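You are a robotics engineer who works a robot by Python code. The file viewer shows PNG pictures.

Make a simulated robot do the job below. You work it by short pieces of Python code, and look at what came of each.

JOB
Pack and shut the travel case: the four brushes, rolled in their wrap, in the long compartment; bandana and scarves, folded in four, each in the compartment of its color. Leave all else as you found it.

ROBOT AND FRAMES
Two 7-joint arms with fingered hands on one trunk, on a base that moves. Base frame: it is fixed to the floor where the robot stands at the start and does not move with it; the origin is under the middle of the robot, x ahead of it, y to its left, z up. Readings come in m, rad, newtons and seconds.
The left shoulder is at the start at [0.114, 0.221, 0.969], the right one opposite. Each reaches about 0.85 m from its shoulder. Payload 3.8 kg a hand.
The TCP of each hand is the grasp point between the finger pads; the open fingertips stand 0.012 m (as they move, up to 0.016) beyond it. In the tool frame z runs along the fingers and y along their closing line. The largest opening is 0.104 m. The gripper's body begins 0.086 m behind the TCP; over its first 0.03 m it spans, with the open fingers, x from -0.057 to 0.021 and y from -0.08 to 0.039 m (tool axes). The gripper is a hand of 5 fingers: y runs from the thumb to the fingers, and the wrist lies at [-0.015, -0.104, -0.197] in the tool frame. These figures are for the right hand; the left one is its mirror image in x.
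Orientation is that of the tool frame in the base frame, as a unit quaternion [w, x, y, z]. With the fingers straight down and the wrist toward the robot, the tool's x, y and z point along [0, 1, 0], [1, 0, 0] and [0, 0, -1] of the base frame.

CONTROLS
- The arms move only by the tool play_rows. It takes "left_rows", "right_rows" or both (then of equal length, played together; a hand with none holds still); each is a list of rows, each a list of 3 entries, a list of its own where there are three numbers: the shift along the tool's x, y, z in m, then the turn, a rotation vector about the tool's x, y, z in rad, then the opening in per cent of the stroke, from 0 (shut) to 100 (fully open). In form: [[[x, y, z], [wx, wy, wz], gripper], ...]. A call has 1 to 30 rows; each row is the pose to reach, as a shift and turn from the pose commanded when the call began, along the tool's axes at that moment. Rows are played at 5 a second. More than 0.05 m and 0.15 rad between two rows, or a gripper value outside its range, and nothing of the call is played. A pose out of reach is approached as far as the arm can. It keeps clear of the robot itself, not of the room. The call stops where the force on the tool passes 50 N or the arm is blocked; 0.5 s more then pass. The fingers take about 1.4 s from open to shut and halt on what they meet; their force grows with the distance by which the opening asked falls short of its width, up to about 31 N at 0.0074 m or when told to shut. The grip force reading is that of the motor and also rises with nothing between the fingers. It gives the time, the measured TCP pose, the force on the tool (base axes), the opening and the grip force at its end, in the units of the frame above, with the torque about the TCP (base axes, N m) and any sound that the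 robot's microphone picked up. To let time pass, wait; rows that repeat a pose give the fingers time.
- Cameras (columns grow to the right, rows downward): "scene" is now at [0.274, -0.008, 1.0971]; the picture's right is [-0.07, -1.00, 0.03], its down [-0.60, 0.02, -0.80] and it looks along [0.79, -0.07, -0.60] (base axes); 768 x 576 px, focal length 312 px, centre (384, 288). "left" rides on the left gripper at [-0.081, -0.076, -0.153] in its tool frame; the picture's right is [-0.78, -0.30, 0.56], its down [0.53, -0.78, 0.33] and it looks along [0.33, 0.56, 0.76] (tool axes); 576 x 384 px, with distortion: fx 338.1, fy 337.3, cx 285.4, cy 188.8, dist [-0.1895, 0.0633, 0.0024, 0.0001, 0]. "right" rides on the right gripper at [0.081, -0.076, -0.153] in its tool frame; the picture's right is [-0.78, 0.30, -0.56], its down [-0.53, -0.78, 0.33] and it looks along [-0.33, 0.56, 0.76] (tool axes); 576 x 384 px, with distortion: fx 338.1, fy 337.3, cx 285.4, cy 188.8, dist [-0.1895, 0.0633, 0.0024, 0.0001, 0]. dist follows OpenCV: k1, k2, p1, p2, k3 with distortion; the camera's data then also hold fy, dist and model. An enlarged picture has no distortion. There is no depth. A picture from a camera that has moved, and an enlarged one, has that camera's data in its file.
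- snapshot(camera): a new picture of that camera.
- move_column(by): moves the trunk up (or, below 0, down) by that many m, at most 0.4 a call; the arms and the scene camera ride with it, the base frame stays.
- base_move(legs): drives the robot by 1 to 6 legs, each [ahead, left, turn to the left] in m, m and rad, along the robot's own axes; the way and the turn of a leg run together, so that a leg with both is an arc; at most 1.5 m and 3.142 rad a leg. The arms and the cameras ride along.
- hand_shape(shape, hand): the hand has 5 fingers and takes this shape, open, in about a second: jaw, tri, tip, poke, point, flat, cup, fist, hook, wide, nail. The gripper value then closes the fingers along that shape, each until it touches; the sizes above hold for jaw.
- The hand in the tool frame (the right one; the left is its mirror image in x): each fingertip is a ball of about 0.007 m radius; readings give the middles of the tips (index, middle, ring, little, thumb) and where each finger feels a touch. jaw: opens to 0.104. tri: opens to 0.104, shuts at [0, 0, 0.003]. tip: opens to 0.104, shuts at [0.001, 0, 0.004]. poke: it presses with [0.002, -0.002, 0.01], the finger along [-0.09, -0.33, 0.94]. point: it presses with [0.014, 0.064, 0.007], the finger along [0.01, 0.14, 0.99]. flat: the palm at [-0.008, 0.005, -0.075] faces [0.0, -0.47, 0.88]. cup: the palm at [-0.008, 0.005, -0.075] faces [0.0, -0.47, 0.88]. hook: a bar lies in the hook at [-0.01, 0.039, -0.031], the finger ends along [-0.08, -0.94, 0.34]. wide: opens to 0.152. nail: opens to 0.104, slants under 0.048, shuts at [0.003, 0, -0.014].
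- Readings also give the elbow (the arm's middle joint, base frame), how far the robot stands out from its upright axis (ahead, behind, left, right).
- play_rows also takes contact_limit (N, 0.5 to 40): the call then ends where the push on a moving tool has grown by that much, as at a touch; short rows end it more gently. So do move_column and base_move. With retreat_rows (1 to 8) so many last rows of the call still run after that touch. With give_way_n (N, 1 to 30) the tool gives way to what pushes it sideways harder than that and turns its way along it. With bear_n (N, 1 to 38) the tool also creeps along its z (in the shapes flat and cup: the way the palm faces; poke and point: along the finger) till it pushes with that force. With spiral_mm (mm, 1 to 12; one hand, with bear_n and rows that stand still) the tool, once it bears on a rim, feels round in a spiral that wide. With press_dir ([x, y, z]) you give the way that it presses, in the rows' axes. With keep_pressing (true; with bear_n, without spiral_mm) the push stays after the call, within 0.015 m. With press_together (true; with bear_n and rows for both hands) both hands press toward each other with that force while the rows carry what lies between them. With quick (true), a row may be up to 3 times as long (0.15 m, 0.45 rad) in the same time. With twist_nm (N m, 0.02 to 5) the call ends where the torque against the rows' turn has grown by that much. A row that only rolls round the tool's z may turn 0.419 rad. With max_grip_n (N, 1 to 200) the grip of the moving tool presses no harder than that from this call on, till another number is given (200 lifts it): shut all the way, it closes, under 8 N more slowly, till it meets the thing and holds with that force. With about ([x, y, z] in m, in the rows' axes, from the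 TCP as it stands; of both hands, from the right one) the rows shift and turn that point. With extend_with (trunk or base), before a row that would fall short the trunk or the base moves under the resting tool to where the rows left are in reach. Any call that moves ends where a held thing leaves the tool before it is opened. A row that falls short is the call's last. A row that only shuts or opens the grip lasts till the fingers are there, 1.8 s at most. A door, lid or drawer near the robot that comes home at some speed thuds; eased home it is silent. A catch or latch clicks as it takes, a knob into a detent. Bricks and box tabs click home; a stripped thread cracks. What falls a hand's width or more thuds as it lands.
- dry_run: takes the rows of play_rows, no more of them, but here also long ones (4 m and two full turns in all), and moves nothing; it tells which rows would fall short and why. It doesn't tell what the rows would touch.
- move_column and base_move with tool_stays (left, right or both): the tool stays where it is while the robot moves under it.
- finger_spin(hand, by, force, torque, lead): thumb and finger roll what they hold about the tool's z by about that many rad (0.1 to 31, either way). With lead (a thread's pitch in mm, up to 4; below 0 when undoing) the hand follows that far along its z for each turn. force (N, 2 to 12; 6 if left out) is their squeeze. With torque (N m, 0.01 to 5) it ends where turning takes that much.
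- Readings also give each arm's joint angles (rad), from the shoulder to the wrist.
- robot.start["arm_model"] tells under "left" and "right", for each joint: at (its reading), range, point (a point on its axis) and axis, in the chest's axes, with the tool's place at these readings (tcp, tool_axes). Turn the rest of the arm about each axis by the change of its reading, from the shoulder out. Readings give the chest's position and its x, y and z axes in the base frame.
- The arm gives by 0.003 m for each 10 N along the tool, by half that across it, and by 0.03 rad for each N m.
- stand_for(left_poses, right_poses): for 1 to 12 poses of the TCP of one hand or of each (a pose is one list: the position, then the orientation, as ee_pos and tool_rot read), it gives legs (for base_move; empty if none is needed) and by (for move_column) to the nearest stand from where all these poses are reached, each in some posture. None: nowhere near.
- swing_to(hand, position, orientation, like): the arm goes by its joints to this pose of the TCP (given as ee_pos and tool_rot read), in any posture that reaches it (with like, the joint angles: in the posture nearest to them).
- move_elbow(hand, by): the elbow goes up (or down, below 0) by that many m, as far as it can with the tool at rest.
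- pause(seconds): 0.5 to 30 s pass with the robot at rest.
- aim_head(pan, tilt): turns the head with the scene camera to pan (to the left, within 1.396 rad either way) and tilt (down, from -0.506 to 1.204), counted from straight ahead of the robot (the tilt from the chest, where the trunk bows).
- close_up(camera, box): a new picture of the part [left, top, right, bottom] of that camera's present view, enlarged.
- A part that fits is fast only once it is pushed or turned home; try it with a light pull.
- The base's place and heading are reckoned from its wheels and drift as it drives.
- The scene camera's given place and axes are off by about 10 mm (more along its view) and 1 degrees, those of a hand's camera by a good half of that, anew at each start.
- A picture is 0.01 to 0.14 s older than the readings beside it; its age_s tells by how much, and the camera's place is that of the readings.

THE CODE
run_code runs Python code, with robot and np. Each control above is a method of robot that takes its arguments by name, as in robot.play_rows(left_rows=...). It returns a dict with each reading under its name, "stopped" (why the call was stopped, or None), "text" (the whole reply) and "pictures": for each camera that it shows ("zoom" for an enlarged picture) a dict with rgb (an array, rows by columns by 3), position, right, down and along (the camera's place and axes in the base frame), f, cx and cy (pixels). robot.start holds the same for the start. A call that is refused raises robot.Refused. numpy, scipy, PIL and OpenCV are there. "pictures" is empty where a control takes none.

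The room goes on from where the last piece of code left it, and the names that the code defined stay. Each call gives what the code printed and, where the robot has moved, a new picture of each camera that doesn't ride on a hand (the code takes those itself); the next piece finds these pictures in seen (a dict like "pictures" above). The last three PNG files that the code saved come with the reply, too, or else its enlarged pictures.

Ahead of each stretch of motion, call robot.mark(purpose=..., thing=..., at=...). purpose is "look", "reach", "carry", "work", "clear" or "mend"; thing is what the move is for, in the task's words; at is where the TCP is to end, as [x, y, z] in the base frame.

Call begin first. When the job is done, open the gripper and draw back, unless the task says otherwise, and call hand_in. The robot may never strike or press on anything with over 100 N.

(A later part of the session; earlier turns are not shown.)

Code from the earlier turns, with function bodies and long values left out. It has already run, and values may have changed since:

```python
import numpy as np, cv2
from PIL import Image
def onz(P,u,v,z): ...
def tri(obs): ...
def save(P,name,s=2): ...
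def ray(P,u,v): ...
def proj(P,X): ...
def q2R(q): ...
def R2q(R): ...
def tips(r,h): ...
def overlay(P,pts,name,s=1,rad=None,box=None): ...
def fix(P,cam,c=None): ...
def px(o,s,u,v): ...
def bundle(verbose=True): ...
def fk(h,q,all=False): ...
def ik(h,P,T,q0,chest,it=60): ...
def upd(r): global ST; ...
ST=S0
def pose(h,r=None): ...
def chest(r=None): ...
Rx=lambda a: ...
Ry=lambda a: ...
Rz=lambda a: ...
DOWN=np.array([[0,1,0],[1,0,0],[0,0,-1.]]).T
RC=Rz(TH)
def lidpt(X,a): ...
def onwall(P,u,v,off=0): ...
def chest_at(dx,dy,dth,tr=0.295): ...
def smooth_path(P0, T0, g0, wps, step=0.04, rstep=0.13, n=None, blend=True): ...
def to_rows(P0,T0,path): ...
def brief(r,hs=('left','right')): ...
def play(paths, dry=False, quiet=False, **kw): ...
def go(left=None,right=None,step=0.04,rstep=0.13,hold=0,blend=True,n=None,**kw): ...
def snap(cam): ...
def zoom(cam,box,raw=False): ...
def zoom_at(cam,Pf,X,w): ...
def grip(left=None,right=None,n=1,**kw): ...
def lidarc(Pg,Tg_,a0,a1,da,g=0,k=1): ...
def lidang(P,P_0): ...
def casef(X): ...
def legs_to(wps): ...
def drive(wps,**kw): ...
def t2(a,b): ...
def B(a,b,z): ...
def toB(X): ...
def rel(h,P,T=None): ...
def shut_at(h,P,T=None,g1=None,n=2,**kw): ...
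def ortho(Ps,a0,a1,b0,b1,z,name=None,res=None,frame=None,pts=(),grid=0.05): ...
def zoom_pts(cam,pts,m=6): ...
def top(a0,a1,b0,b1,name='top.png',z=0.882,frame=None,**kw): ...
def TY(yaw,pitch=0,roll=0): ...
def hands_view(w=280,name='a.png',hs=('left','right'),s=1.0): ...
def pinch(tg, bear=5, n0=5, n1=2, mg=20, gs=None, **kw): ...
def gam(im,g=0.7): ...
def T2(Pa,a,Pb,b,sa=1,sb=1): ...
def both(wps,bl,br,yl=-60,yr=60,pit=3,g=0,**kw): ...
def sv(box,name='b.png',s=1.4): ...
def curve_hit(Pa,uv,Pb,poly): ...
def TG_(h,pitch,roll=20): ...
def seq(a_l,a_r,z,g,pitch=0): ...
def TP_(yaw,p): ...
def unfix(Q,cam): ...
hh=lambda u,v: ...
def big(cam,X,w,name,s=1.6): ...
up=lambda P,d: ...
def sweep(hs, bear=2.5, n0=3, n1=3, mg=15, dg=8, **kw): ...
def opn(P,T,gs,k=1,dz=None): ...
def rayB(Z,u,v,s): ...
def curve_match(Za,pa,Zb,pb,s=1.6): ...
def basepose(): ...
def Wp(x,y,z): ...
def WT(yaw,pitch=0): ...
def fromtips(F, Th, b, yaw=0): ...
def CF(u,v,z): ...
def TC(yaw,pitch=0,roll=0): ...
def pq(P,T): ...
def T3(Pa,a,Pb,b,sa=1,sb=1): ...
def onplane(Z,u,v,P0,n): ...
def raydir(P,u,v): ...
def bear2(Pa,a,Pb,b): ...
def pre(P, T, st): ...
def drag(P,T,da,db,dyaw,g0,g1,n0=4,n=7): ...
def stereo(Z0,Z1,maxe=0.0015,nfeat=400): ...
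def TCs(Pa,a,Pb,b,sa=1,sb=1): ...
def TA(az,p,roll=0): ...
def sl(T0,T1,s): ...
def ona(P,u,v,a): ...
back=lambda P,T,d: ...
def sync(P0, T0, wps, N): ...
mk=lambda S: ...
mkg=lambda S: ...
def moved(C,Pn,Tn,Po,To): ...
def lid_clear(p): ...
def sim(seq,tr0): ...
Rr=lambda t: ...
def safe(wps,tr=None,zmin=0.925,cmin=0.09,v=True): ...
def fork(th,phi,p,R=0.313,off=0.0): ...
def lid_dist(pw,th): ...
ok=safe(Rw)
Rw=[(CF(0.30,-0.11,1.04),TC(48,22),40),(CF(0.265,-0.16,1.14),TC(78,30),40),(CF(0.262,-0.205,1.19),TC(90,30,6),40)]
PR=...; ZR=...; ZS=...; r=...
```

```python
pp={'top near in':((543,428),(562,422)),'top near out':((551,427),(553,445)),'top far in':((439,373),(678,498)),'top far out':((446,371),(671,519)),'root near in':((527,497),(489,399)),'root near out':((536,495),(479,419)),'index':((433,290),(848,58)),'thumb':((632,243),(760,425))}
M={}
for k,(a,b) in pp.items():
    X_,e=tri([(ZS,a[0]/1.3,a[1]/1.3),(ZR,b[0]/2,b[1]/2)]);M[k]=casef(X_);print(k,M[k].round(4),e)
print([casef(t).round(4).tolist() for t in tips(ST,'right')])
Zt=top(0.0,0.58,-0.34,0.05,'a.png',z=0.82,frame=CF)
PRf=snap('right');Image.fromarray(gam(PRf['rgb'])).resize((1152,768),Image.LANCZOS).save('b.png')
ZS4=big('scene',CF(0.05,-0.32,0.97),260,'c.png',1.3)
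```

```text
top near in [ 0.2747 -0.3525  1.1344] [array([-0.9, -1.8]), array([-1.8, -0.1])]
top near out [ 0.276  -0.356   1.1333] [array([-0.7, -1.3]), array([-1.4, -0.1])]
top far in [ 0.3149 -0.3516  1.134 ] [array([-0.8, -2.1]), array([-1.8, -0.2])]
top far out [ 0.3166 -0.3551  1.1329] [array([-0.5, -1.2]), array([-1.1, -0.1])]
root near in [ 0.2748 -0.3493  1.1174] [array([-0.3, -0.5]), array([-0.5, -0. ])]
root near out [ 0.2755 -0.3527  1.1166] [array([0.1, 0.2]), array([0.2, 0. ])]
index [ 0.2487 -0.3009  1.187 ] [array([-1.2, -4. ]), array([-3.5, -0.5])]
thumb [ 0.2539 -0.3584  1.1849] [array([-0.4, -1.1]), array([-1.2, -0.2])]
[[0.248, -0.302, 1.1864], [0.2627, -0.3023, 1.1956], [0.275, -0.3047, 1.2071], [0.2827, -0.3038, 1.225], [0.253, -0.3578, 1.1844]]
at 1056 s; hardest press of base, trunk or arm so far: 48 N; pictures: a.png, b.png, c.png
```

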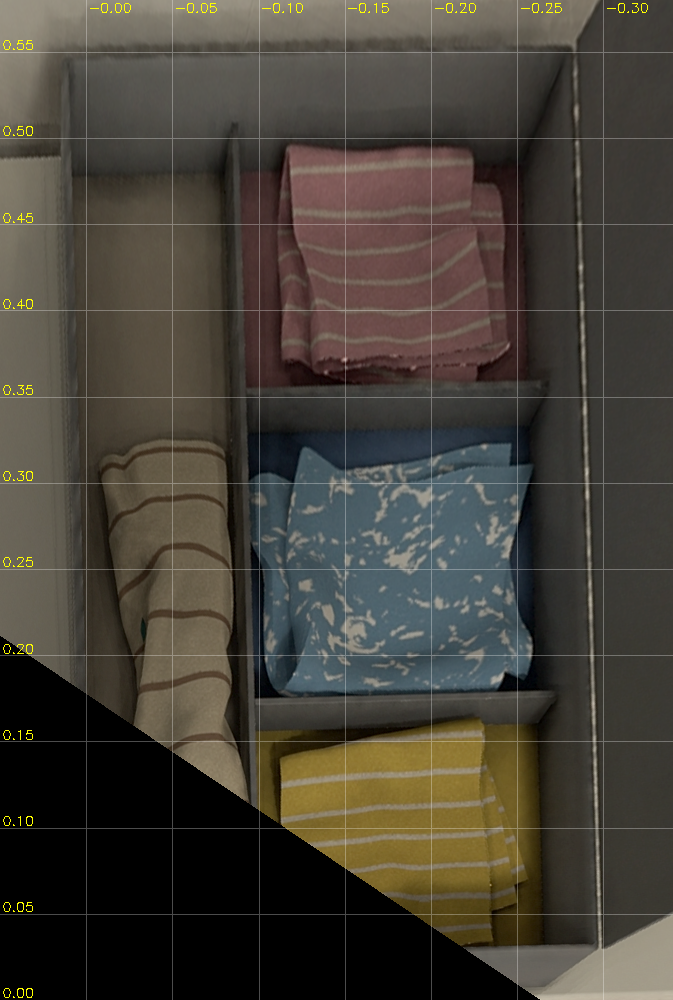

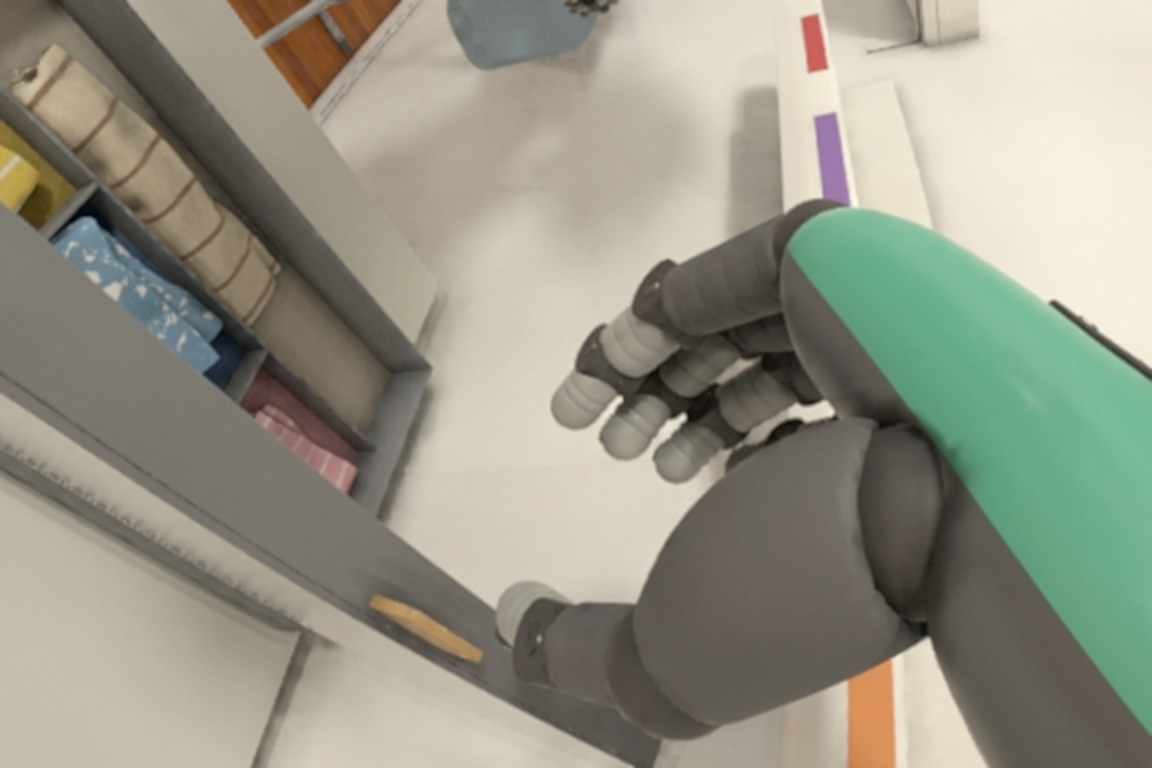

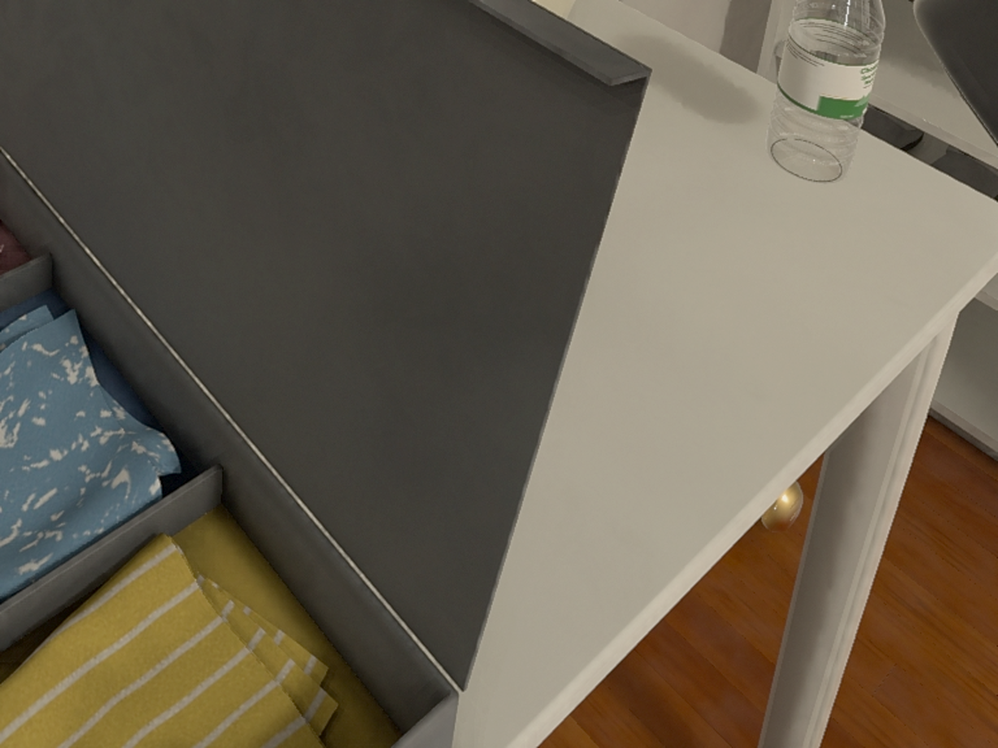

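```python
PS=snap('scene')
for a,b in(((151,266),(836,113)),((153,278),(815,115))):
    X_,e=tri([(PS,a[0],a[1]),(PRf,b[0]/2,b[1]/2)]);print('rack label',X_.round(3),casef(X_).round(3),e)
RC2=Rz(1.5)@RC;H2=CF(0.288,-0.291,0.82)
def fk_pose(ai,phi,p,g,R=0.3135):
    # ai: angle of the index tip's middle about the hinge
    tip=H2+RC2@np.array([0,R*np.cos(np.radians(ai)),R*np.sin(np.radians(ai))])
    T=RC2@Rx(ai+1.3+phi-90)@Ry(-p)@Rz(90)@DOWN
    return tip-T@np.array([0.0058,0.0062+g*0.00105/2,0.0038]),T,g
A0=101.1-2.6
Rw=[fk_pose(A0,0,30,17,0.352),fk_pose(A0,0,30,17,0.335)]
print([ (casef(w[0]).round(3),w[0].round(3)) for w in Rw])
arc=[fk_pose(a,36*(A0-a)/A0,30,17) for a in np.linspace(A0,-2,12)]
r=go(right=Rw+arc[:4],dry=True,step=0.05,rstep=0.15)
X,Y,Hh=ST['robot x, y, heading'];c=chest_at(X,Y,np.degrees(Hh),0.289);q=np.array(ST['right_joint angles'])
for a,(P,T,g) in zip(np.linspace(A0,-2,12),arc):
    q,e,el=ik('right',P,T,q,c);w=P+T@np.array([-0.015,-0.104,-0.197])
    print(round(a),round(e,4),q.round(2),casef(el).round(2),round(lid_dist(el,a),3),round(min(lid_dist(el+(w-el)*k,a) for k in(0.25,.5,.75,1)),3))
```

```text
rack label [0.894 0.107 1.26 ] [0.376 0.037 1.26 ] [array([0.1, 1.1]), array([1.3, 0.1])]
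rack label [0.892 0.107 1.244] [0.374 0.037 1.244] [array([-0. , -0.1]), array([-0.2, -0. ])]
[(array([ 0.293, -0.359,  1.172]), array([ 0.847, -0.295,  1.172])), (array([ 0.293, -0.356,  1.155]), array([ 0.846, -0.293,  1.155]))]
every row is in reach
right fingertips at the last pose, as now bent (base frame): [[0.823, -0.112, 1.116], [0.837, -0.109, 1.124], [0.85, -0.106, 1.136], [0.856, -0.101, 1.153], [0.834, -0.166, 1.127]]
98 0.0001 [ 1.48  0.72 -0.62  0.65  1.74 -1.68 -1.87] [-0.08 -0.36  1.2 ] 0.119 0.115
89 0.0 [ 1.38  0.76 -0.64  0.99  1.72 -1.59 -1.67] [-0.09 -0.36  1.18] 0.137 0.128
80 0.0 [ 1.35  0.76 -0.69  1.2   1.64 -1.52 -1.52] [-0.09 -0.36  1.17] 0.166 0.151
71 0.0001 [ 1.35  0.72 -0.76  1.35  1.54 -1.48 -1.4 ] [-0.08 -0.35  1.17] 0.195 0.175
62 0.0001 [ 1.35  0.66 -0.85  1.44  1.43 -1.45 -1.28] [-0.07 -0.34  1.16] 0.219 0.195
53 0.0001 [ 1.36  0.59 -0.95  1.49  1.3  -1.44 -1.18] [-0.05 -0.32  1.16] 0.237 0.205
44 0.0001 [ 1.36  0.5  -1.05  1.49  1.18 -1.43 -1.1 ] [-0.04 -0.3   1.15] 0.249 0.212
35 0.0001 [ 1.35  0.4  -1.15  1.46  1.06 -1.42 -1.04] [-0.03 -0.27  1.14] 0.258 0.214
25 0.0001 [ 1.33  0.29 -1.25  1.39  0.95 -1.41 -0.99] [-0.02 -0.24  1.13] 0.263 0.217
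16 0.0001 [ 1.3   0.19 -1.35  1.27  0.86 -1.39 -0.96] [-0.02 -0.21  1.12] 0.267 0.219
7 0.0001 [ 1.26  0.07 -1.44  1.12  0.77 -1.35 -0.95] [-0.02 -0.17  1.11] 0.272 0.222
-2 0.0002 [ 1.21 -0.06 -1.52  0.91  0.7  -1.29 -0.96] [-0.02 -0.13  1.09] 0.281 0.221
at 1056 s; hardest press of base, trunk or arm so far: 48 N; pictures: scene
```

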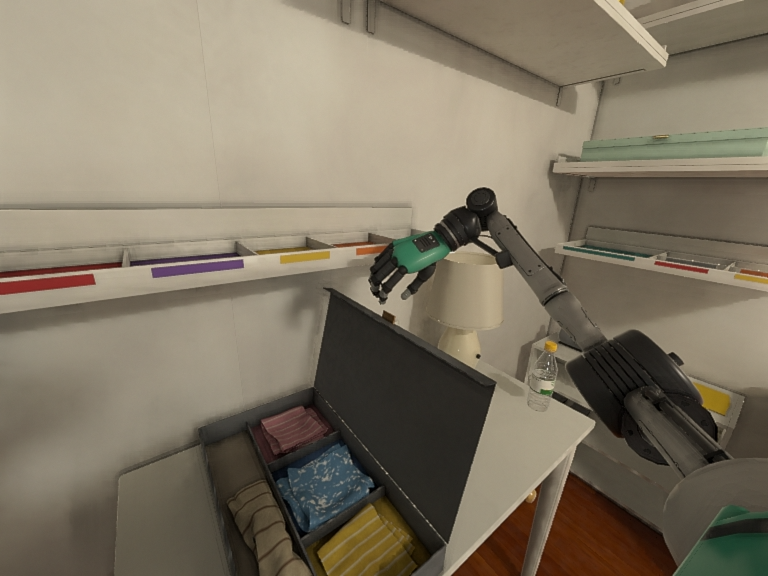

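```python
r=go(right=Rw,step=0.02)
print([casef(t).round(4).tolist() for t in tips(ST,'right')],ST['right_fingertips'])
ZS=big('scene',CF(0.29,-0.35,1.14),70,'a.png',1.3)
PR=snap('right');ZR=zoom_at('right',PR,CF(0.293,-0.35,1.135),200)
Image.fromarray(gam(ZR['rgb'])).resize((1152,768),Image.LANCZOS).save('b.png')
```

```text
t 1058.0 stopped: None 
  right [0.8467, -0.2898, 1.1552] F [-0.3, -0.2, -0.3] w 0.0168 gf 0.0 q [1.534, 0.698, -0.621, 0.609, 1.714, -1.714, -1.861] el [0.483, -0.3205, 1.2132] []
  NOTE: right joints allow a turn about the tool's z of: [4.363, -0.175] | hardest press of base, trunk or arm so far: 48 N | stops so far: 1
[[0.2892, -0.3372, 1.1517], [0.3049, -0.3382, 1.1594], [0.3172, -0.3394, 1.172], [0.3239, -0.3401, 1.19], [0.2959, -0.3699, 1.1494]] [[0.0064, 0.0156, 0.0034], [-0.011, 0.0154, 0.0045], [-0.028, 0.016, -0.0003], [-0.0428, 0.0181, -0.0124], [-0.0002, -0.0172, 0.0035]]
at 1058 s; hardest press of base, trunk or arm so far: 48 N; pictures: scene, a.png, b.png
```

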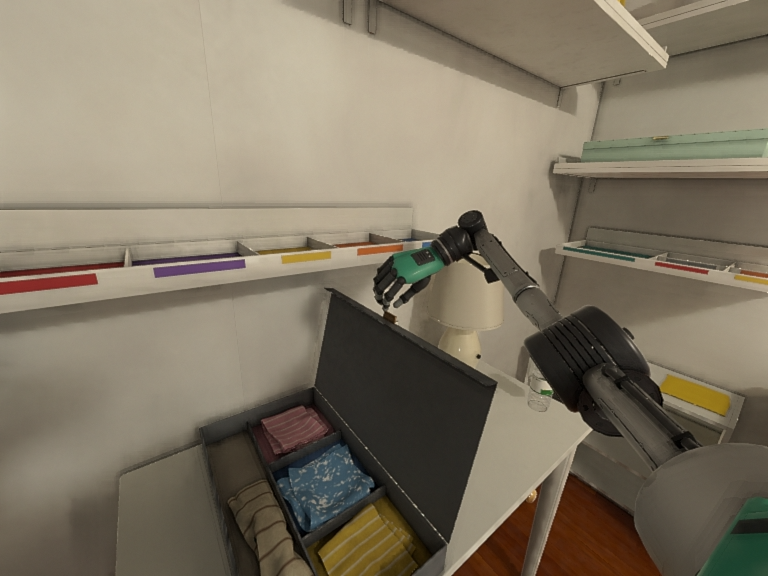

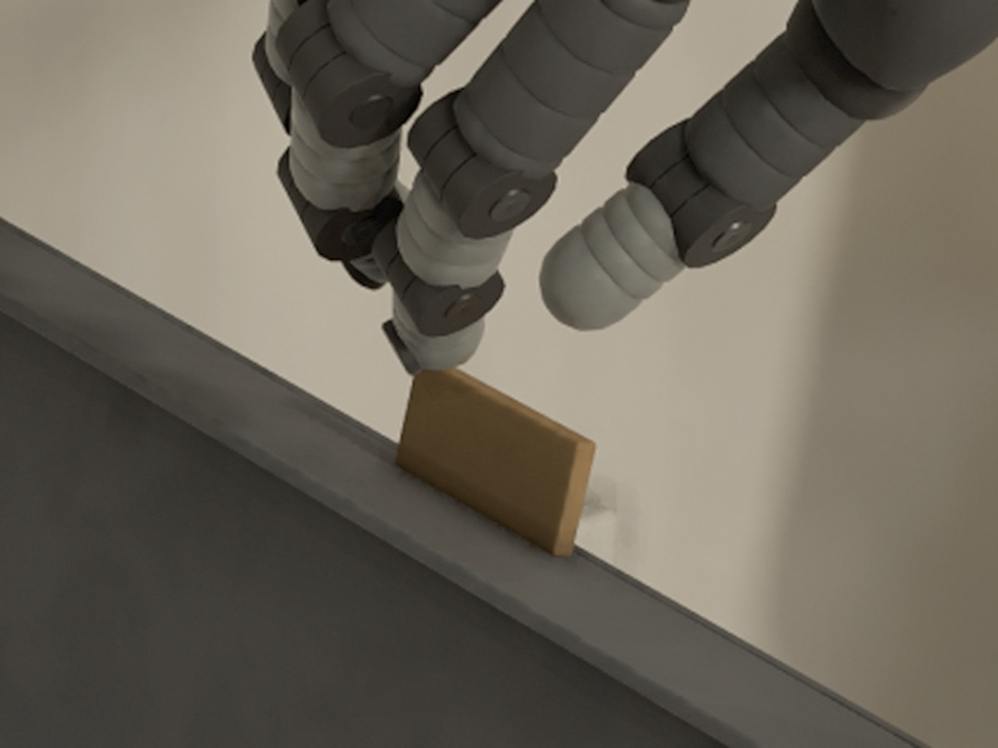

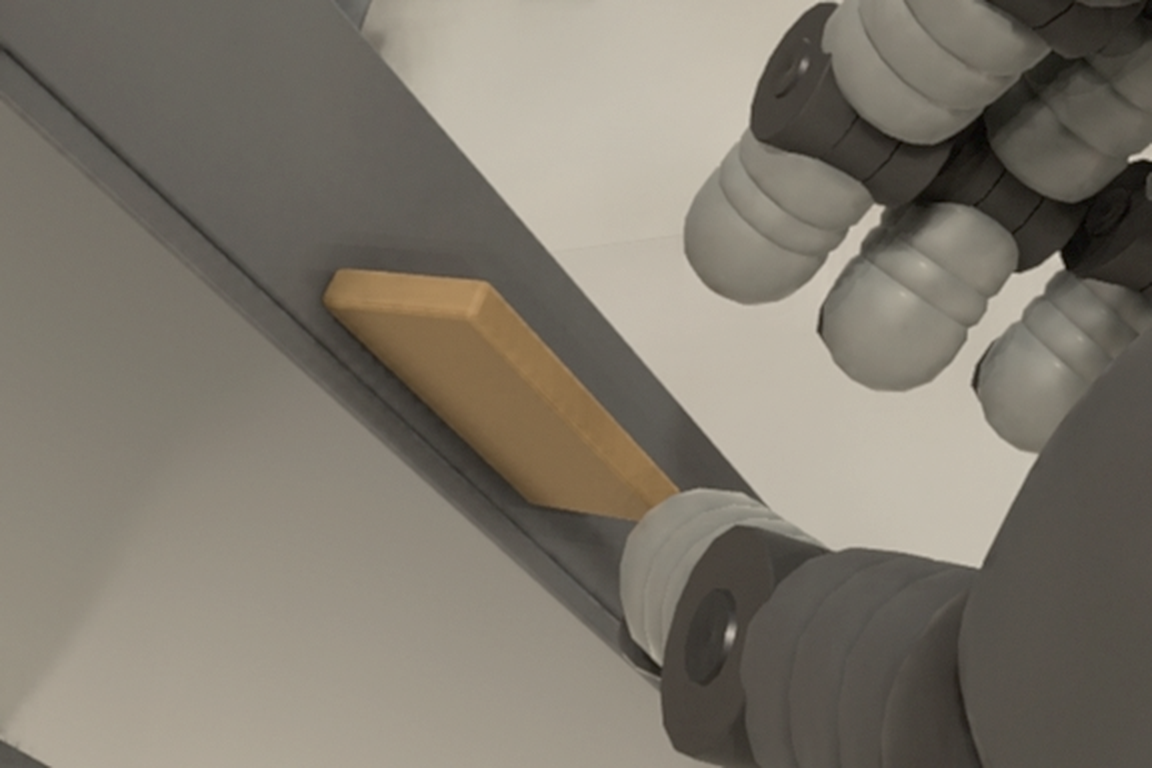

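```python
phi=lambda a:34*np.clip((92-a)/92,0,1)
r=go(right=[fk_pose(A0,0,30,17,0.3135)],step=0.008,contact_limit=3)
print([casef(t).round(4).tolist() for t in tips(ST,'right')][::4])
PR=snap('right');ZR=zoom_at('right',PR,pose('right')[0],200)
Image.fromarray(gam(ZR['rgb'])).resize((1152,768),Image.LANCZOS).save('a.png')
if not r['stopped']:
    robot.mark(purpose='work',thing='lid of the travel case',at=[float(v) for v in fk_pose(-2,34,30,17)[0]])
    def arcpath(a0,a1,da,g=17,R0=0.3135,R1=None):
        n=int(np.ceil(abs(a1-a0)/da));w=np.ones(n);w[0]=w[-1]=.5;s=np.cumsum(w)/w.sum()
        return [fk_pose(a0+(a1-a0)*k,phi(a0+(a1-a0)*k),30,g,R0+((R1 or R0)-R0)*k) for k in s]
    r=play({'right':arcpath(A0,72,1.8)})
    ZS=big('scene',pose('right')[0],70,'b.png',1.3)
    PR=snap('right');ZR=zoom_at('right',PR,pose('right')[0],200)
    Image.fromarray(gam(ZR['rgb'])).resize((1152,768),Image.LANCZOS).save('c.png')
```

```text
t 1059.3 stopped: None 
  right [0.8441, -0.2907, 1.1342] F [-1.9, -1.1, 0.5] w 0.0167 gf 0.0 q [1.466, 0.719, -0.6, 0.661, 1.726, -1.688, -1.855] el [0.4822, -0.3246, 1.1989] []
  NOTE: right joints allow a turn about the tool's z of: [4.538, -0.175] | hardest press of base, trunk or arm so far: 48 N | stops so far: 1
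[[0.2867, -0.3378, 1.1308], [0.2931, -0.3706, 1.1283]]
t 1062.8 stopped: None 
  right [0.8301, -0.1457, 1.1268] F [-0.2, 0.8, 1.6] w 0.0171 gf 0.1 q [1.346, 0.723, -0.759, 1.347, 1.517, -1.499, -1.408] el [0.4743, -0.3217, 1.1686] [('right_touch', [[0.0095, 0.0175, 0.0124], None, None, None, None])]
  NOTE: right joints allow a turn about the tool's z of: [3.84, -1.92] | hardest press of base, trunk or arm so far: 48 N | stops so far: 1
at 1063 s; hardest press of base, trunk or arm so far: 48 N; pictures: scene, a.png, b.png, c.png
```

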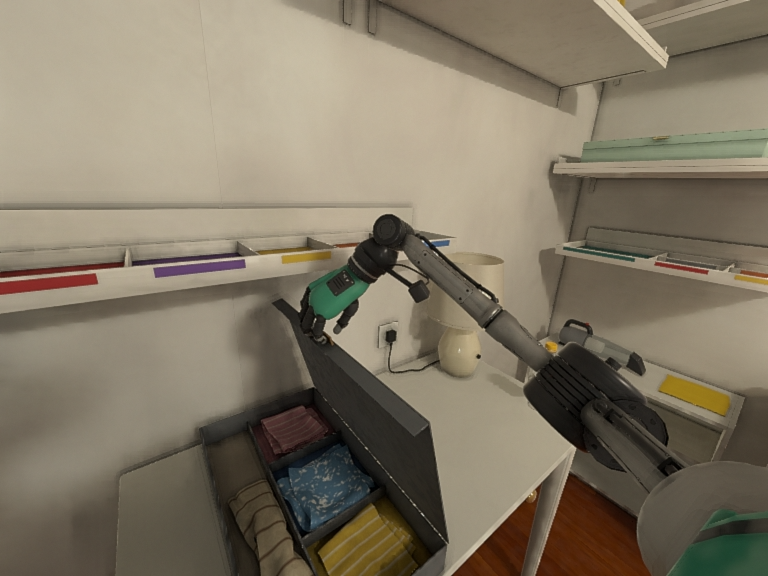

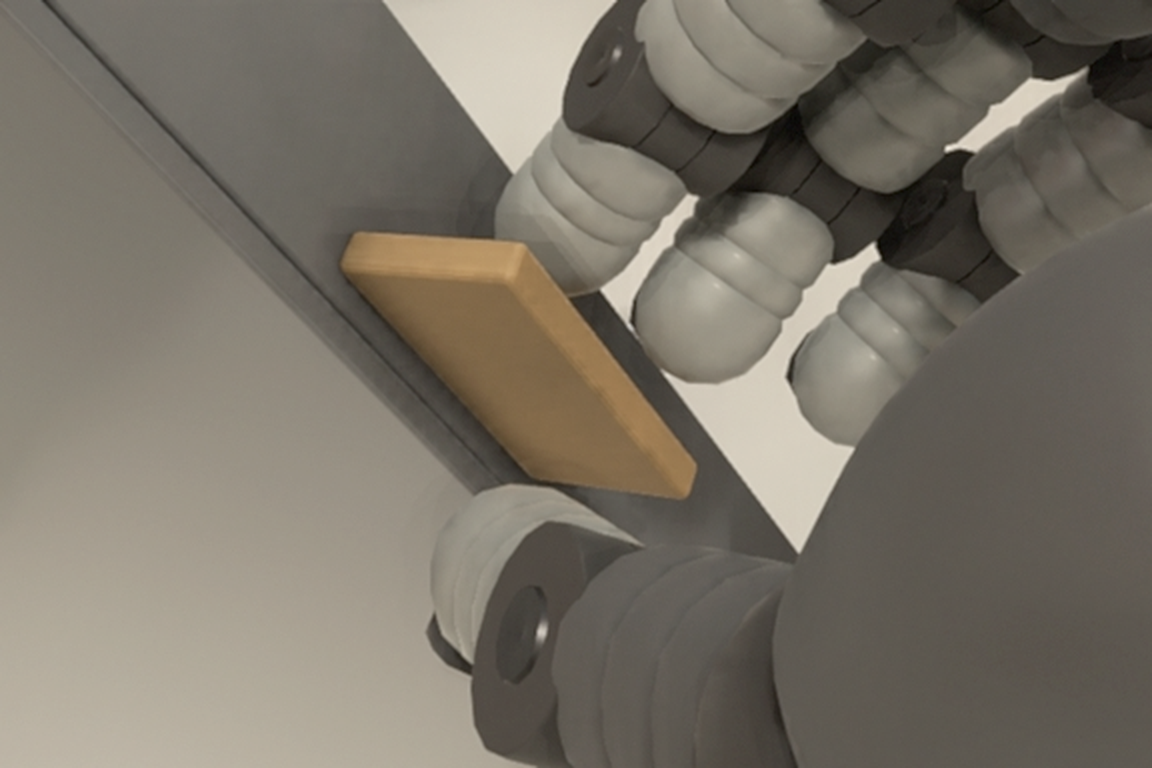

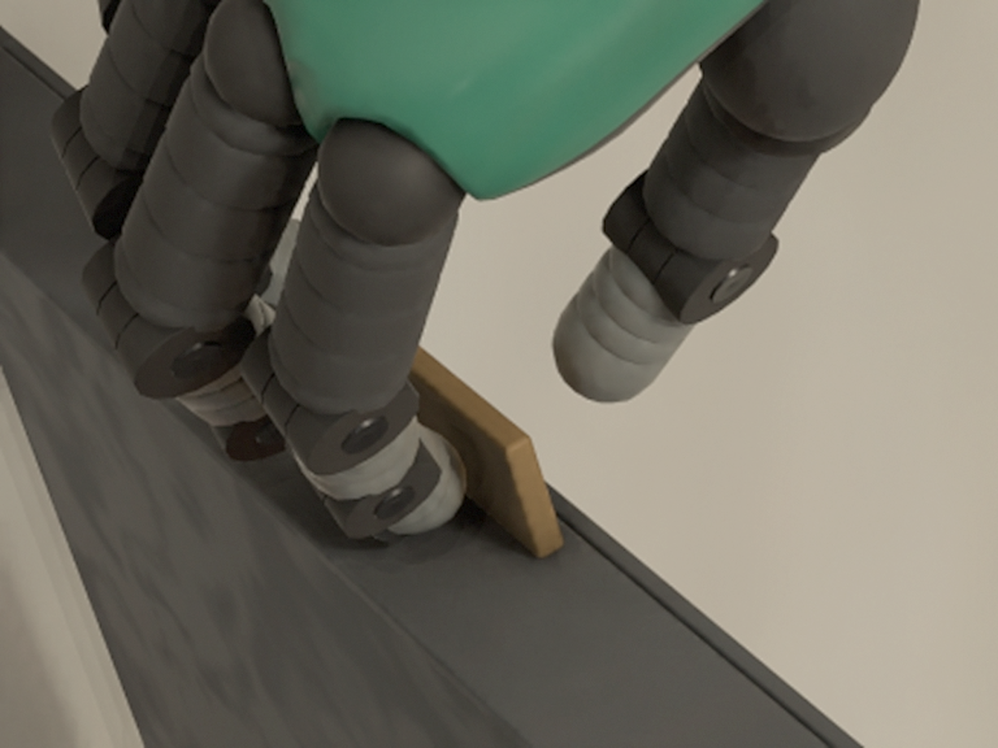

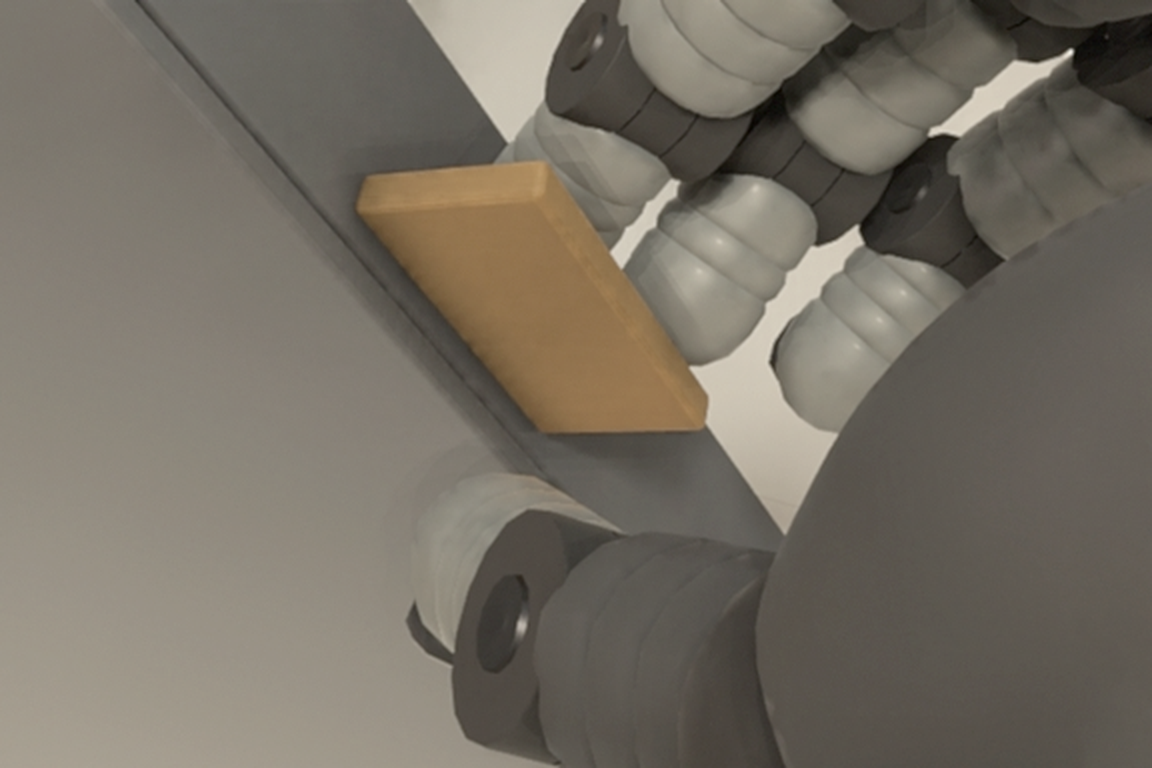

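```python
r=play({'right':arcpath(72,45,2.4,17,0.3138,0.3148)})
F=np.array(r['right_wrist_force'])
PR=snap('right');ZR=zoom_at('right',PR,pose('right')[0],200)
Image.fromarray(gam(ZR['rgb'])).resize((1152,768),Image.LANCZOS).save('a.png')
ZS=big('scene',pose('right')[0],70,'b.png',1.3)
```

```text
t 1065.6 stopped: None 
  right [0.8153, -0.0164, 1.0549] F [-0.3, 0.9, -0.6] w 0.0179 gf 0.0 q [1.361, 0.49, -1.035, 1.489, 1.173, -1.463, -1.105] el [0.5107, -0.2632, 1.1551] [('right_touch', [None, [-0.0111, 0.0097, 0.0054], None, None, None])]
  NOTE: right joints allow a turn about the tool's z of: [3.491, -2.094] | hardest press of base, trunk or arm so far: 48 N | stops so far: 1
at 1066 s; hardest press of base, trunk or arm so far: 48 N; pictures: scene, a.png, b.png
```

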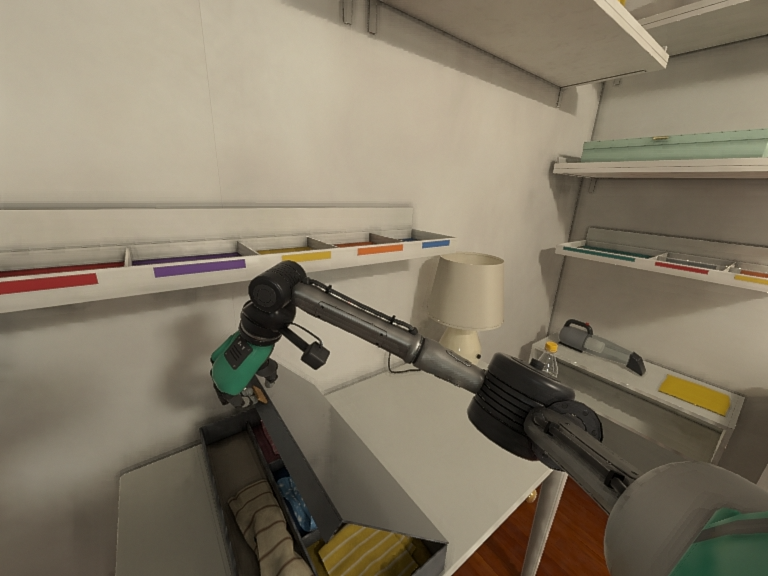

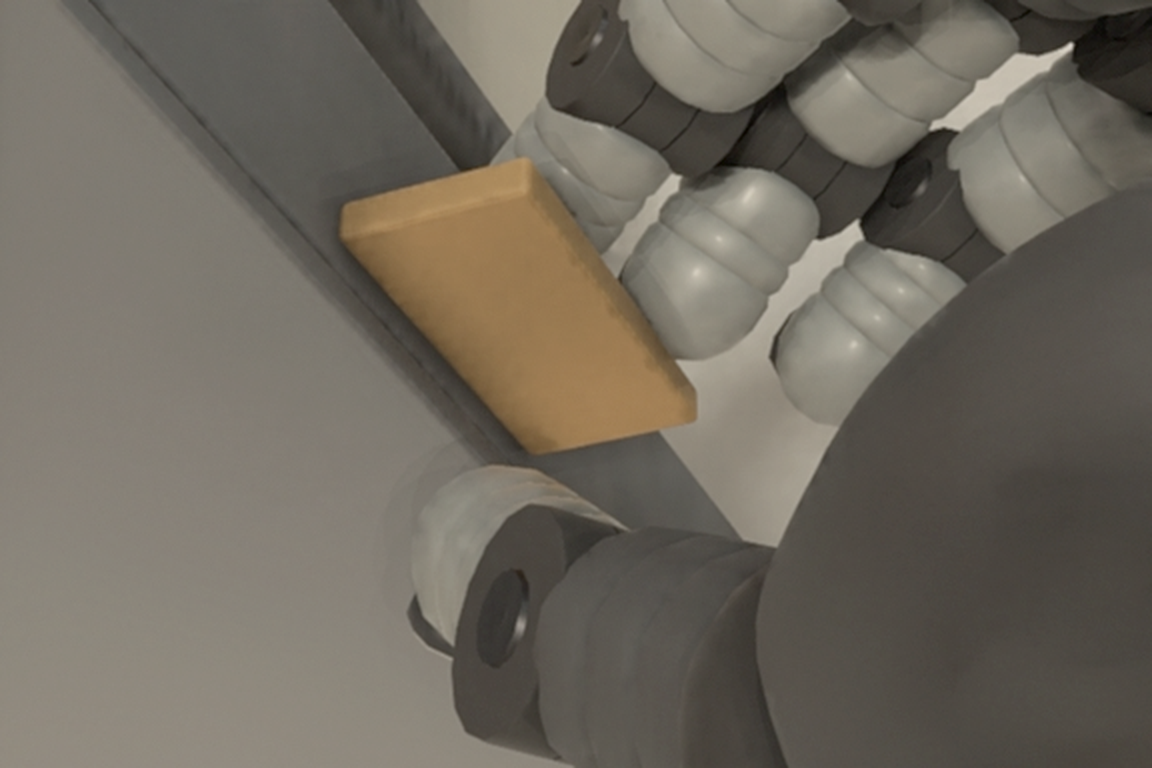

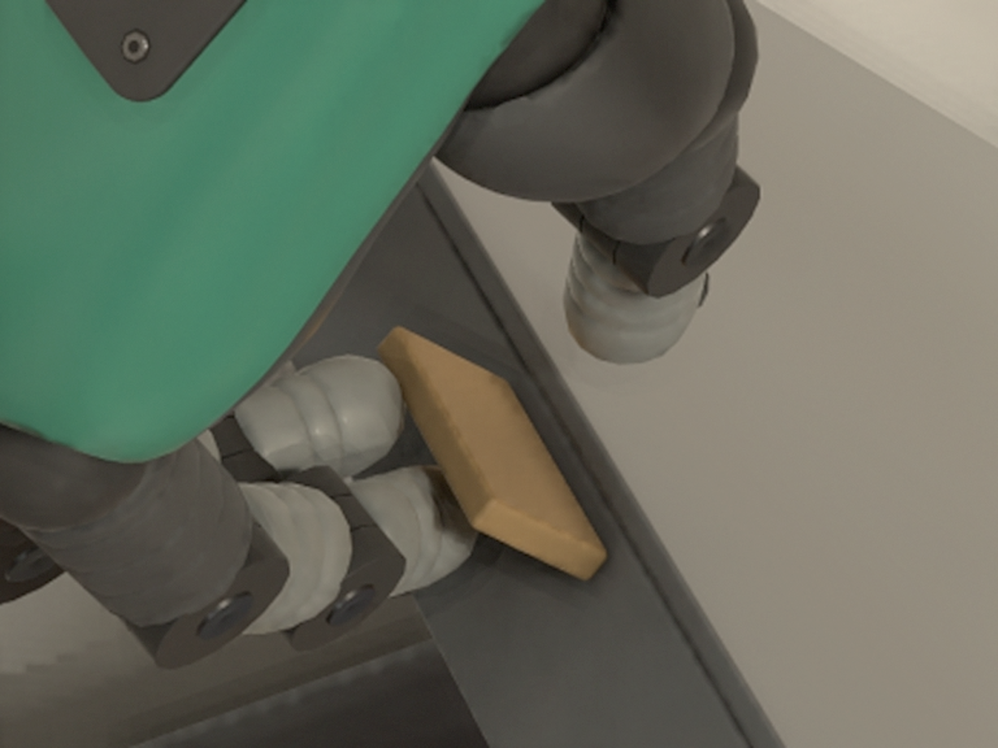

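```python
def arcpath2(a0,a1,da,g0,g1,R0,R1):
    n=int(np.ceil(abs(a1-a0)/da));w=np.ones(n);w[0]=w[-1]=.5;s=np.cumsum(w)/w.sum()
    return [fk_pose(a0+(a1-a0)*k,phi(a0+(a1-a0)*k),30,g0+(g1-g0)*min(1,k*2),R0+(R1-R0)*k) for k in s]
r=play({'right':arcpath2(45,8,2.4,17,25,0.3148,0.3148)})
PR=snap('right');ZR=zoom_at('right',PR,pose('right')[0],200)
Image.fromarray(gam(ZR['rgb'])).resize((1152,768),Image.LANCZOS).save('a.png')
ZS=big('scene',pose('right')[0],90,'b.png',1.3)
print([casef(t).round(4).tolist() for t in tips(ST,'right')],casef(np.array(r['right_elbow'])))
```

```text
t 1069.2 stopped: None 
  right [0.804, 0.0724, 0.8825] F [0.2, -0.2, 0.1] w 0.0254 gf 0.0 q [1.255, 0.07, -1.419, 1.136, 0.74, -1.395, -0.96] el [0.5229, -0.1361, 1.1088] [('right_touch', [None, [-0.0118, 0.0136, 0.0011], None, None, None])]
  NOTE: right joints allow a turn about the tool's z of: [2.618, -0.698] | hardest press of base, trunk or arm so far: 48 N | stops so far: 1
[[0.2805, 0.0189, 0.8629], [0.2943, 0.0252, 0.8681], [0.3066, 0.0351, 0.8757], [0.3132, 0.0507, 0.8863], [0.2856, -0.0045, 0.8972]] [-0.0153 -0.1716  1.1088]
at 1069 s; hardest press of base, trunk or arm so far: 48 N; pictures: scene, a.png, b.png
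```

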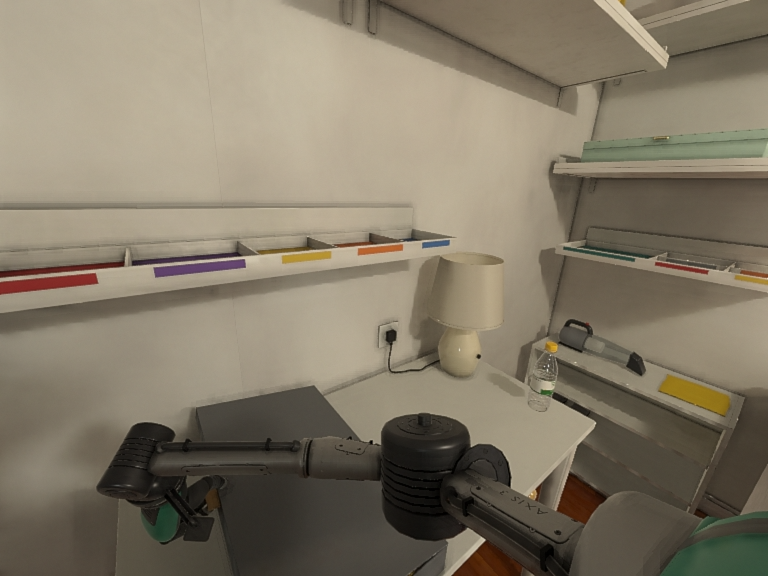

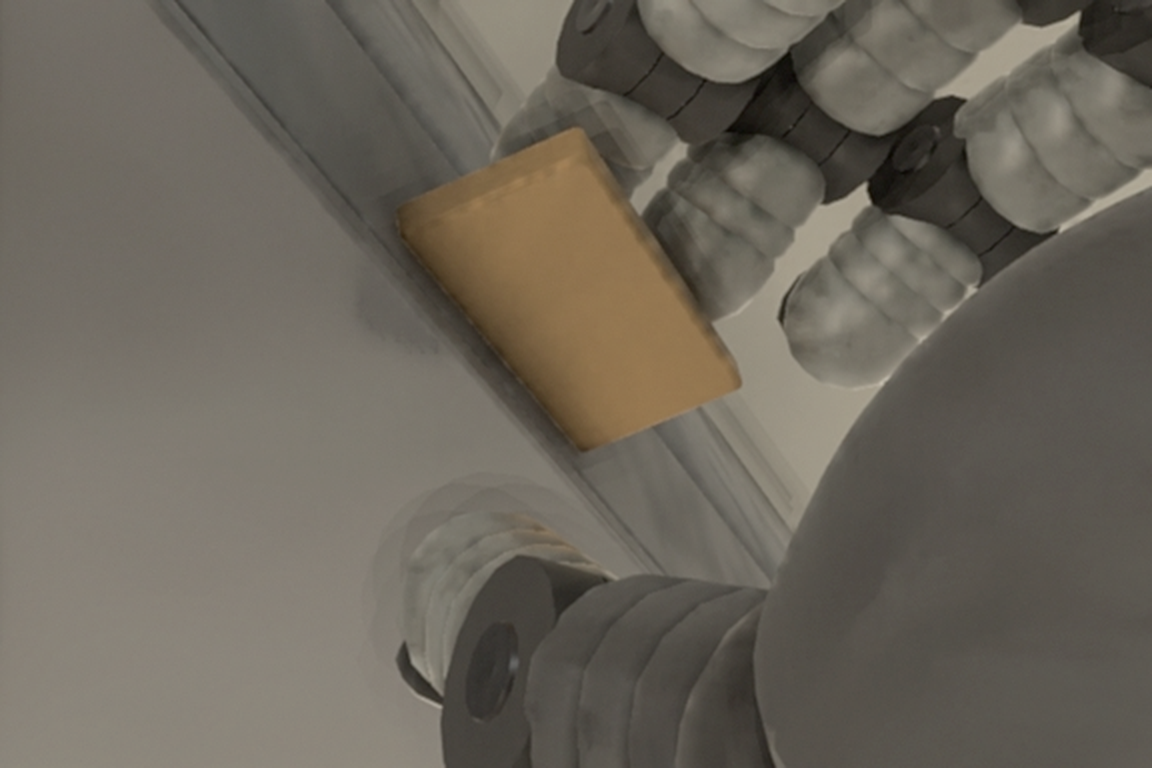

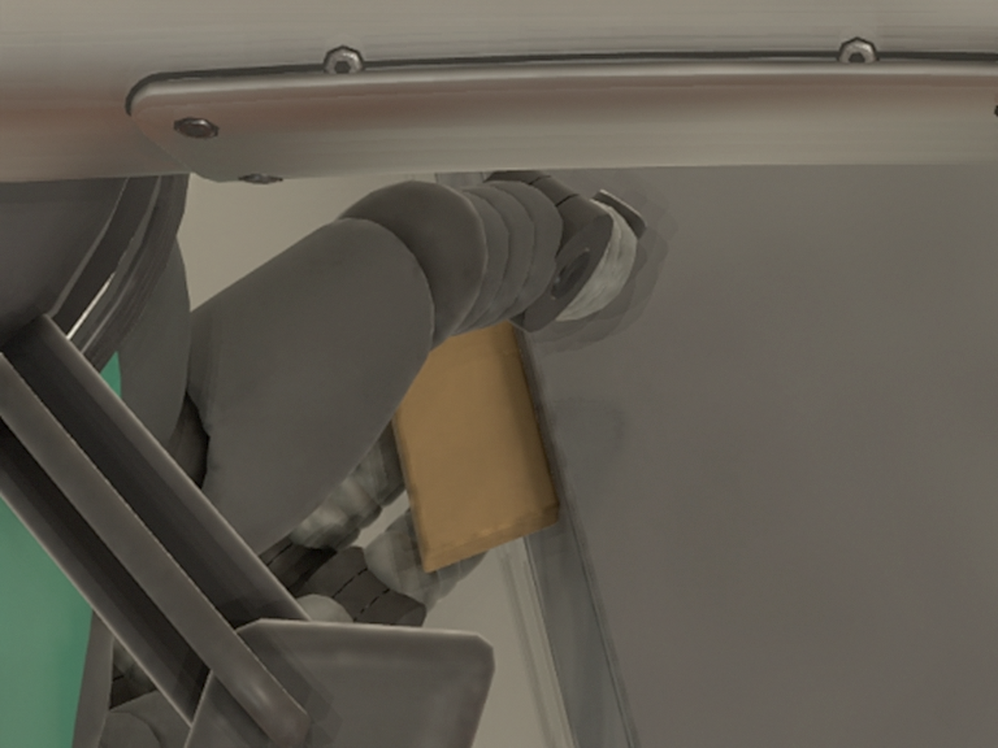

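```python
path=[fk_pose(a,phi(a),30,25,0.3148) for a in (7,5.6,4.2,3,2,1.1,0.3,-0.4,-1.1,-1.8,-2.5,-3.2,-3.8,-4.3)]
r=play({'right':path},contact_limit=3)
print([casef(t).round(4).tolist() for t in tips(ST,'right')])
PR=snap('right');ZR=zoom_at('right',PR,pose('right')[0],260)
Image.fromarray(gam(ZR['rgb'])).resize((1152,768),Image.LANCZOS).save('a.png')
```

```text
t 1072.7 stopped: None | sound: ['click']
  right [0.7994, 0.0811, 0.8181] F [0.2, 1.1, 0.9] w 0.026 gf 0.0 q [1.194, -0.12, -1.559, 0.831, 0.654, -1.309, -0.962] el [0.5082, -0.0813, 1.0879] []
  NOTE: right joints allow a turn about the tool's z of: [2.094, -0.175] | heard: click | hardest press of base, trunk or arm so far: 48 N | stops so far: 1
[[0.277, 0.0248, 0.7975], [0.2906, 0.032, 0.8018], [0.3028, 0.043, 0.808], [0.3091, 0.0601, 0.816], [0.2817, 0.0071, 0.8351]]
at 1073 s; hardest press of base, trunk or arm so far: 48 N; pictures: scene, a.png
```

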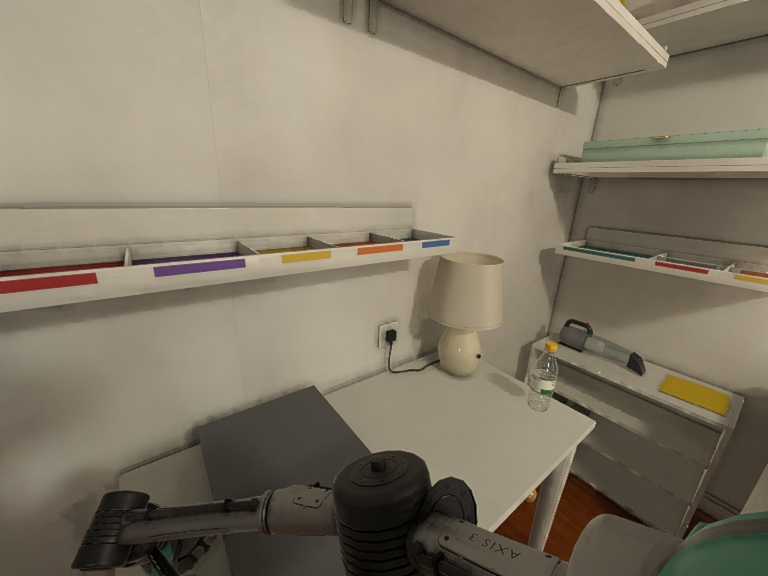

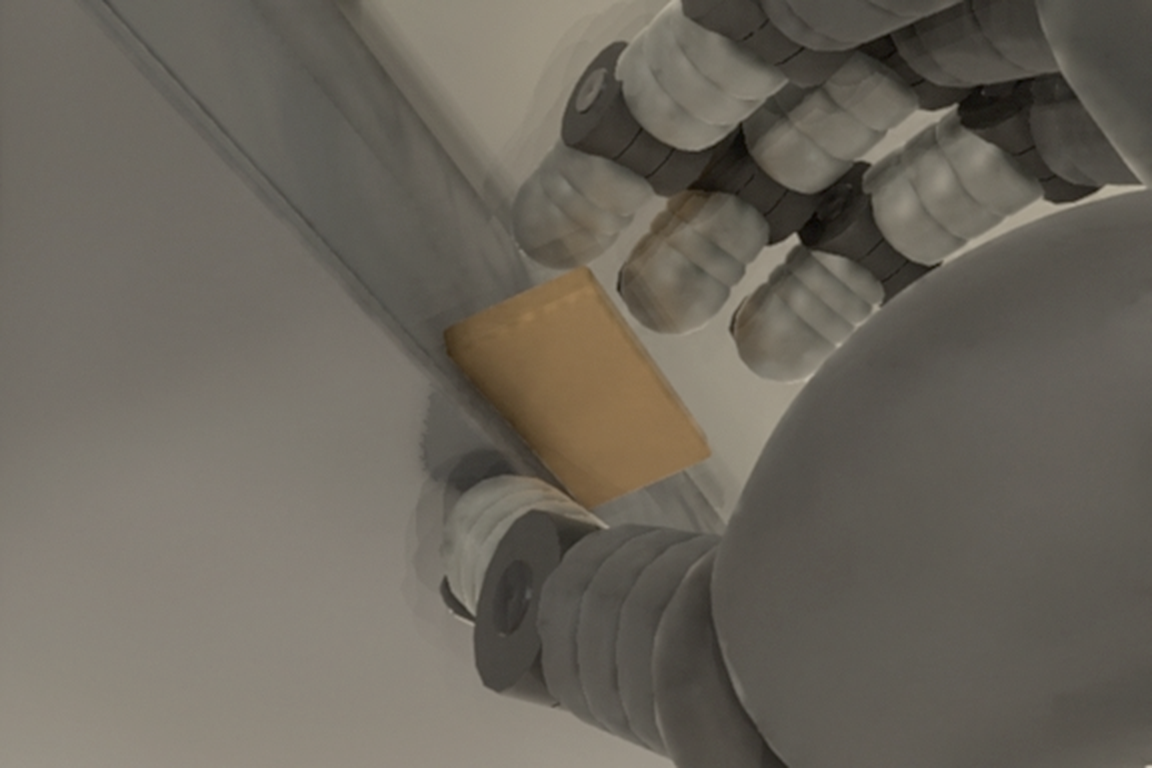

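```python
P0,T0=pose('right');c0=casef(P0)
Rw1=[(P0+RC2@np.array([0,0.018,0.002]),T0,27),(P0+RC2@np.array([-0.003,0.036,0.008]),T0,32)]
Rw2=[(P0+RC2@np.array([-0.03,0.045,0.07]),sl(T0,TC(30,30),0.2),55),(np.array([0.68,0.03,0.99]),sl(T0,TC(30,30),0.7),85),(np.array([0.62,-0.08,1.05]),TC(30,30),100)]
Lw=[(np.array([0.70,0.36,1.05]),None,100)]
r=go(right=Rw1+Rw2,left=Lw,dry=True)
if 'every row' in r['text']:
    robot.mark(purpose='clear',thing='lid of the travel case',at=[0.62,-0.08,1.05])
    r=go(right=Rw1,step=0.012,contact_limit=3)
    if not r['stopped']:
        r=go(right=Rw2,left=Lw,step=0.03,rstep=0.11)
        upd(robot.aim_head(pan=-0.12,tilt=0.70))
        ZS=big('scene',CF(0.25,-0.14,0.80),380,'a.png',1.5)
```

```text
right hand would fall short: row 15, 16 (row 15: joint 4 at its end (1 is at the shoulder); short by 0.034 m and 0.122 rad; the last pose is in reach with the trunk moved by 0.1 m; with extend_with the robot looks for a place from which the rows are in reach)
left fingertips at the last pose, as now bent (base frame): [[0.711, 0.341, 1.062], [0.722, 0.354, 1.063], [0.731, 0.368, 1.065], [0.736, 0.384, 1.075], [0.69, 0.368, 1.031]]
right fingertips at the last pose, as now bent (base frame): [[0.636, -0.064, 1.052], [0.645, -0.078, 1.057], [0.651, -0.092, 1.064], [0.655, -0.104, 1.079], [0.61, -0.093, 1.037]]
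at 1073 s; hardest press of base, trunk or arm so far: 48 N; pictures: scene
```

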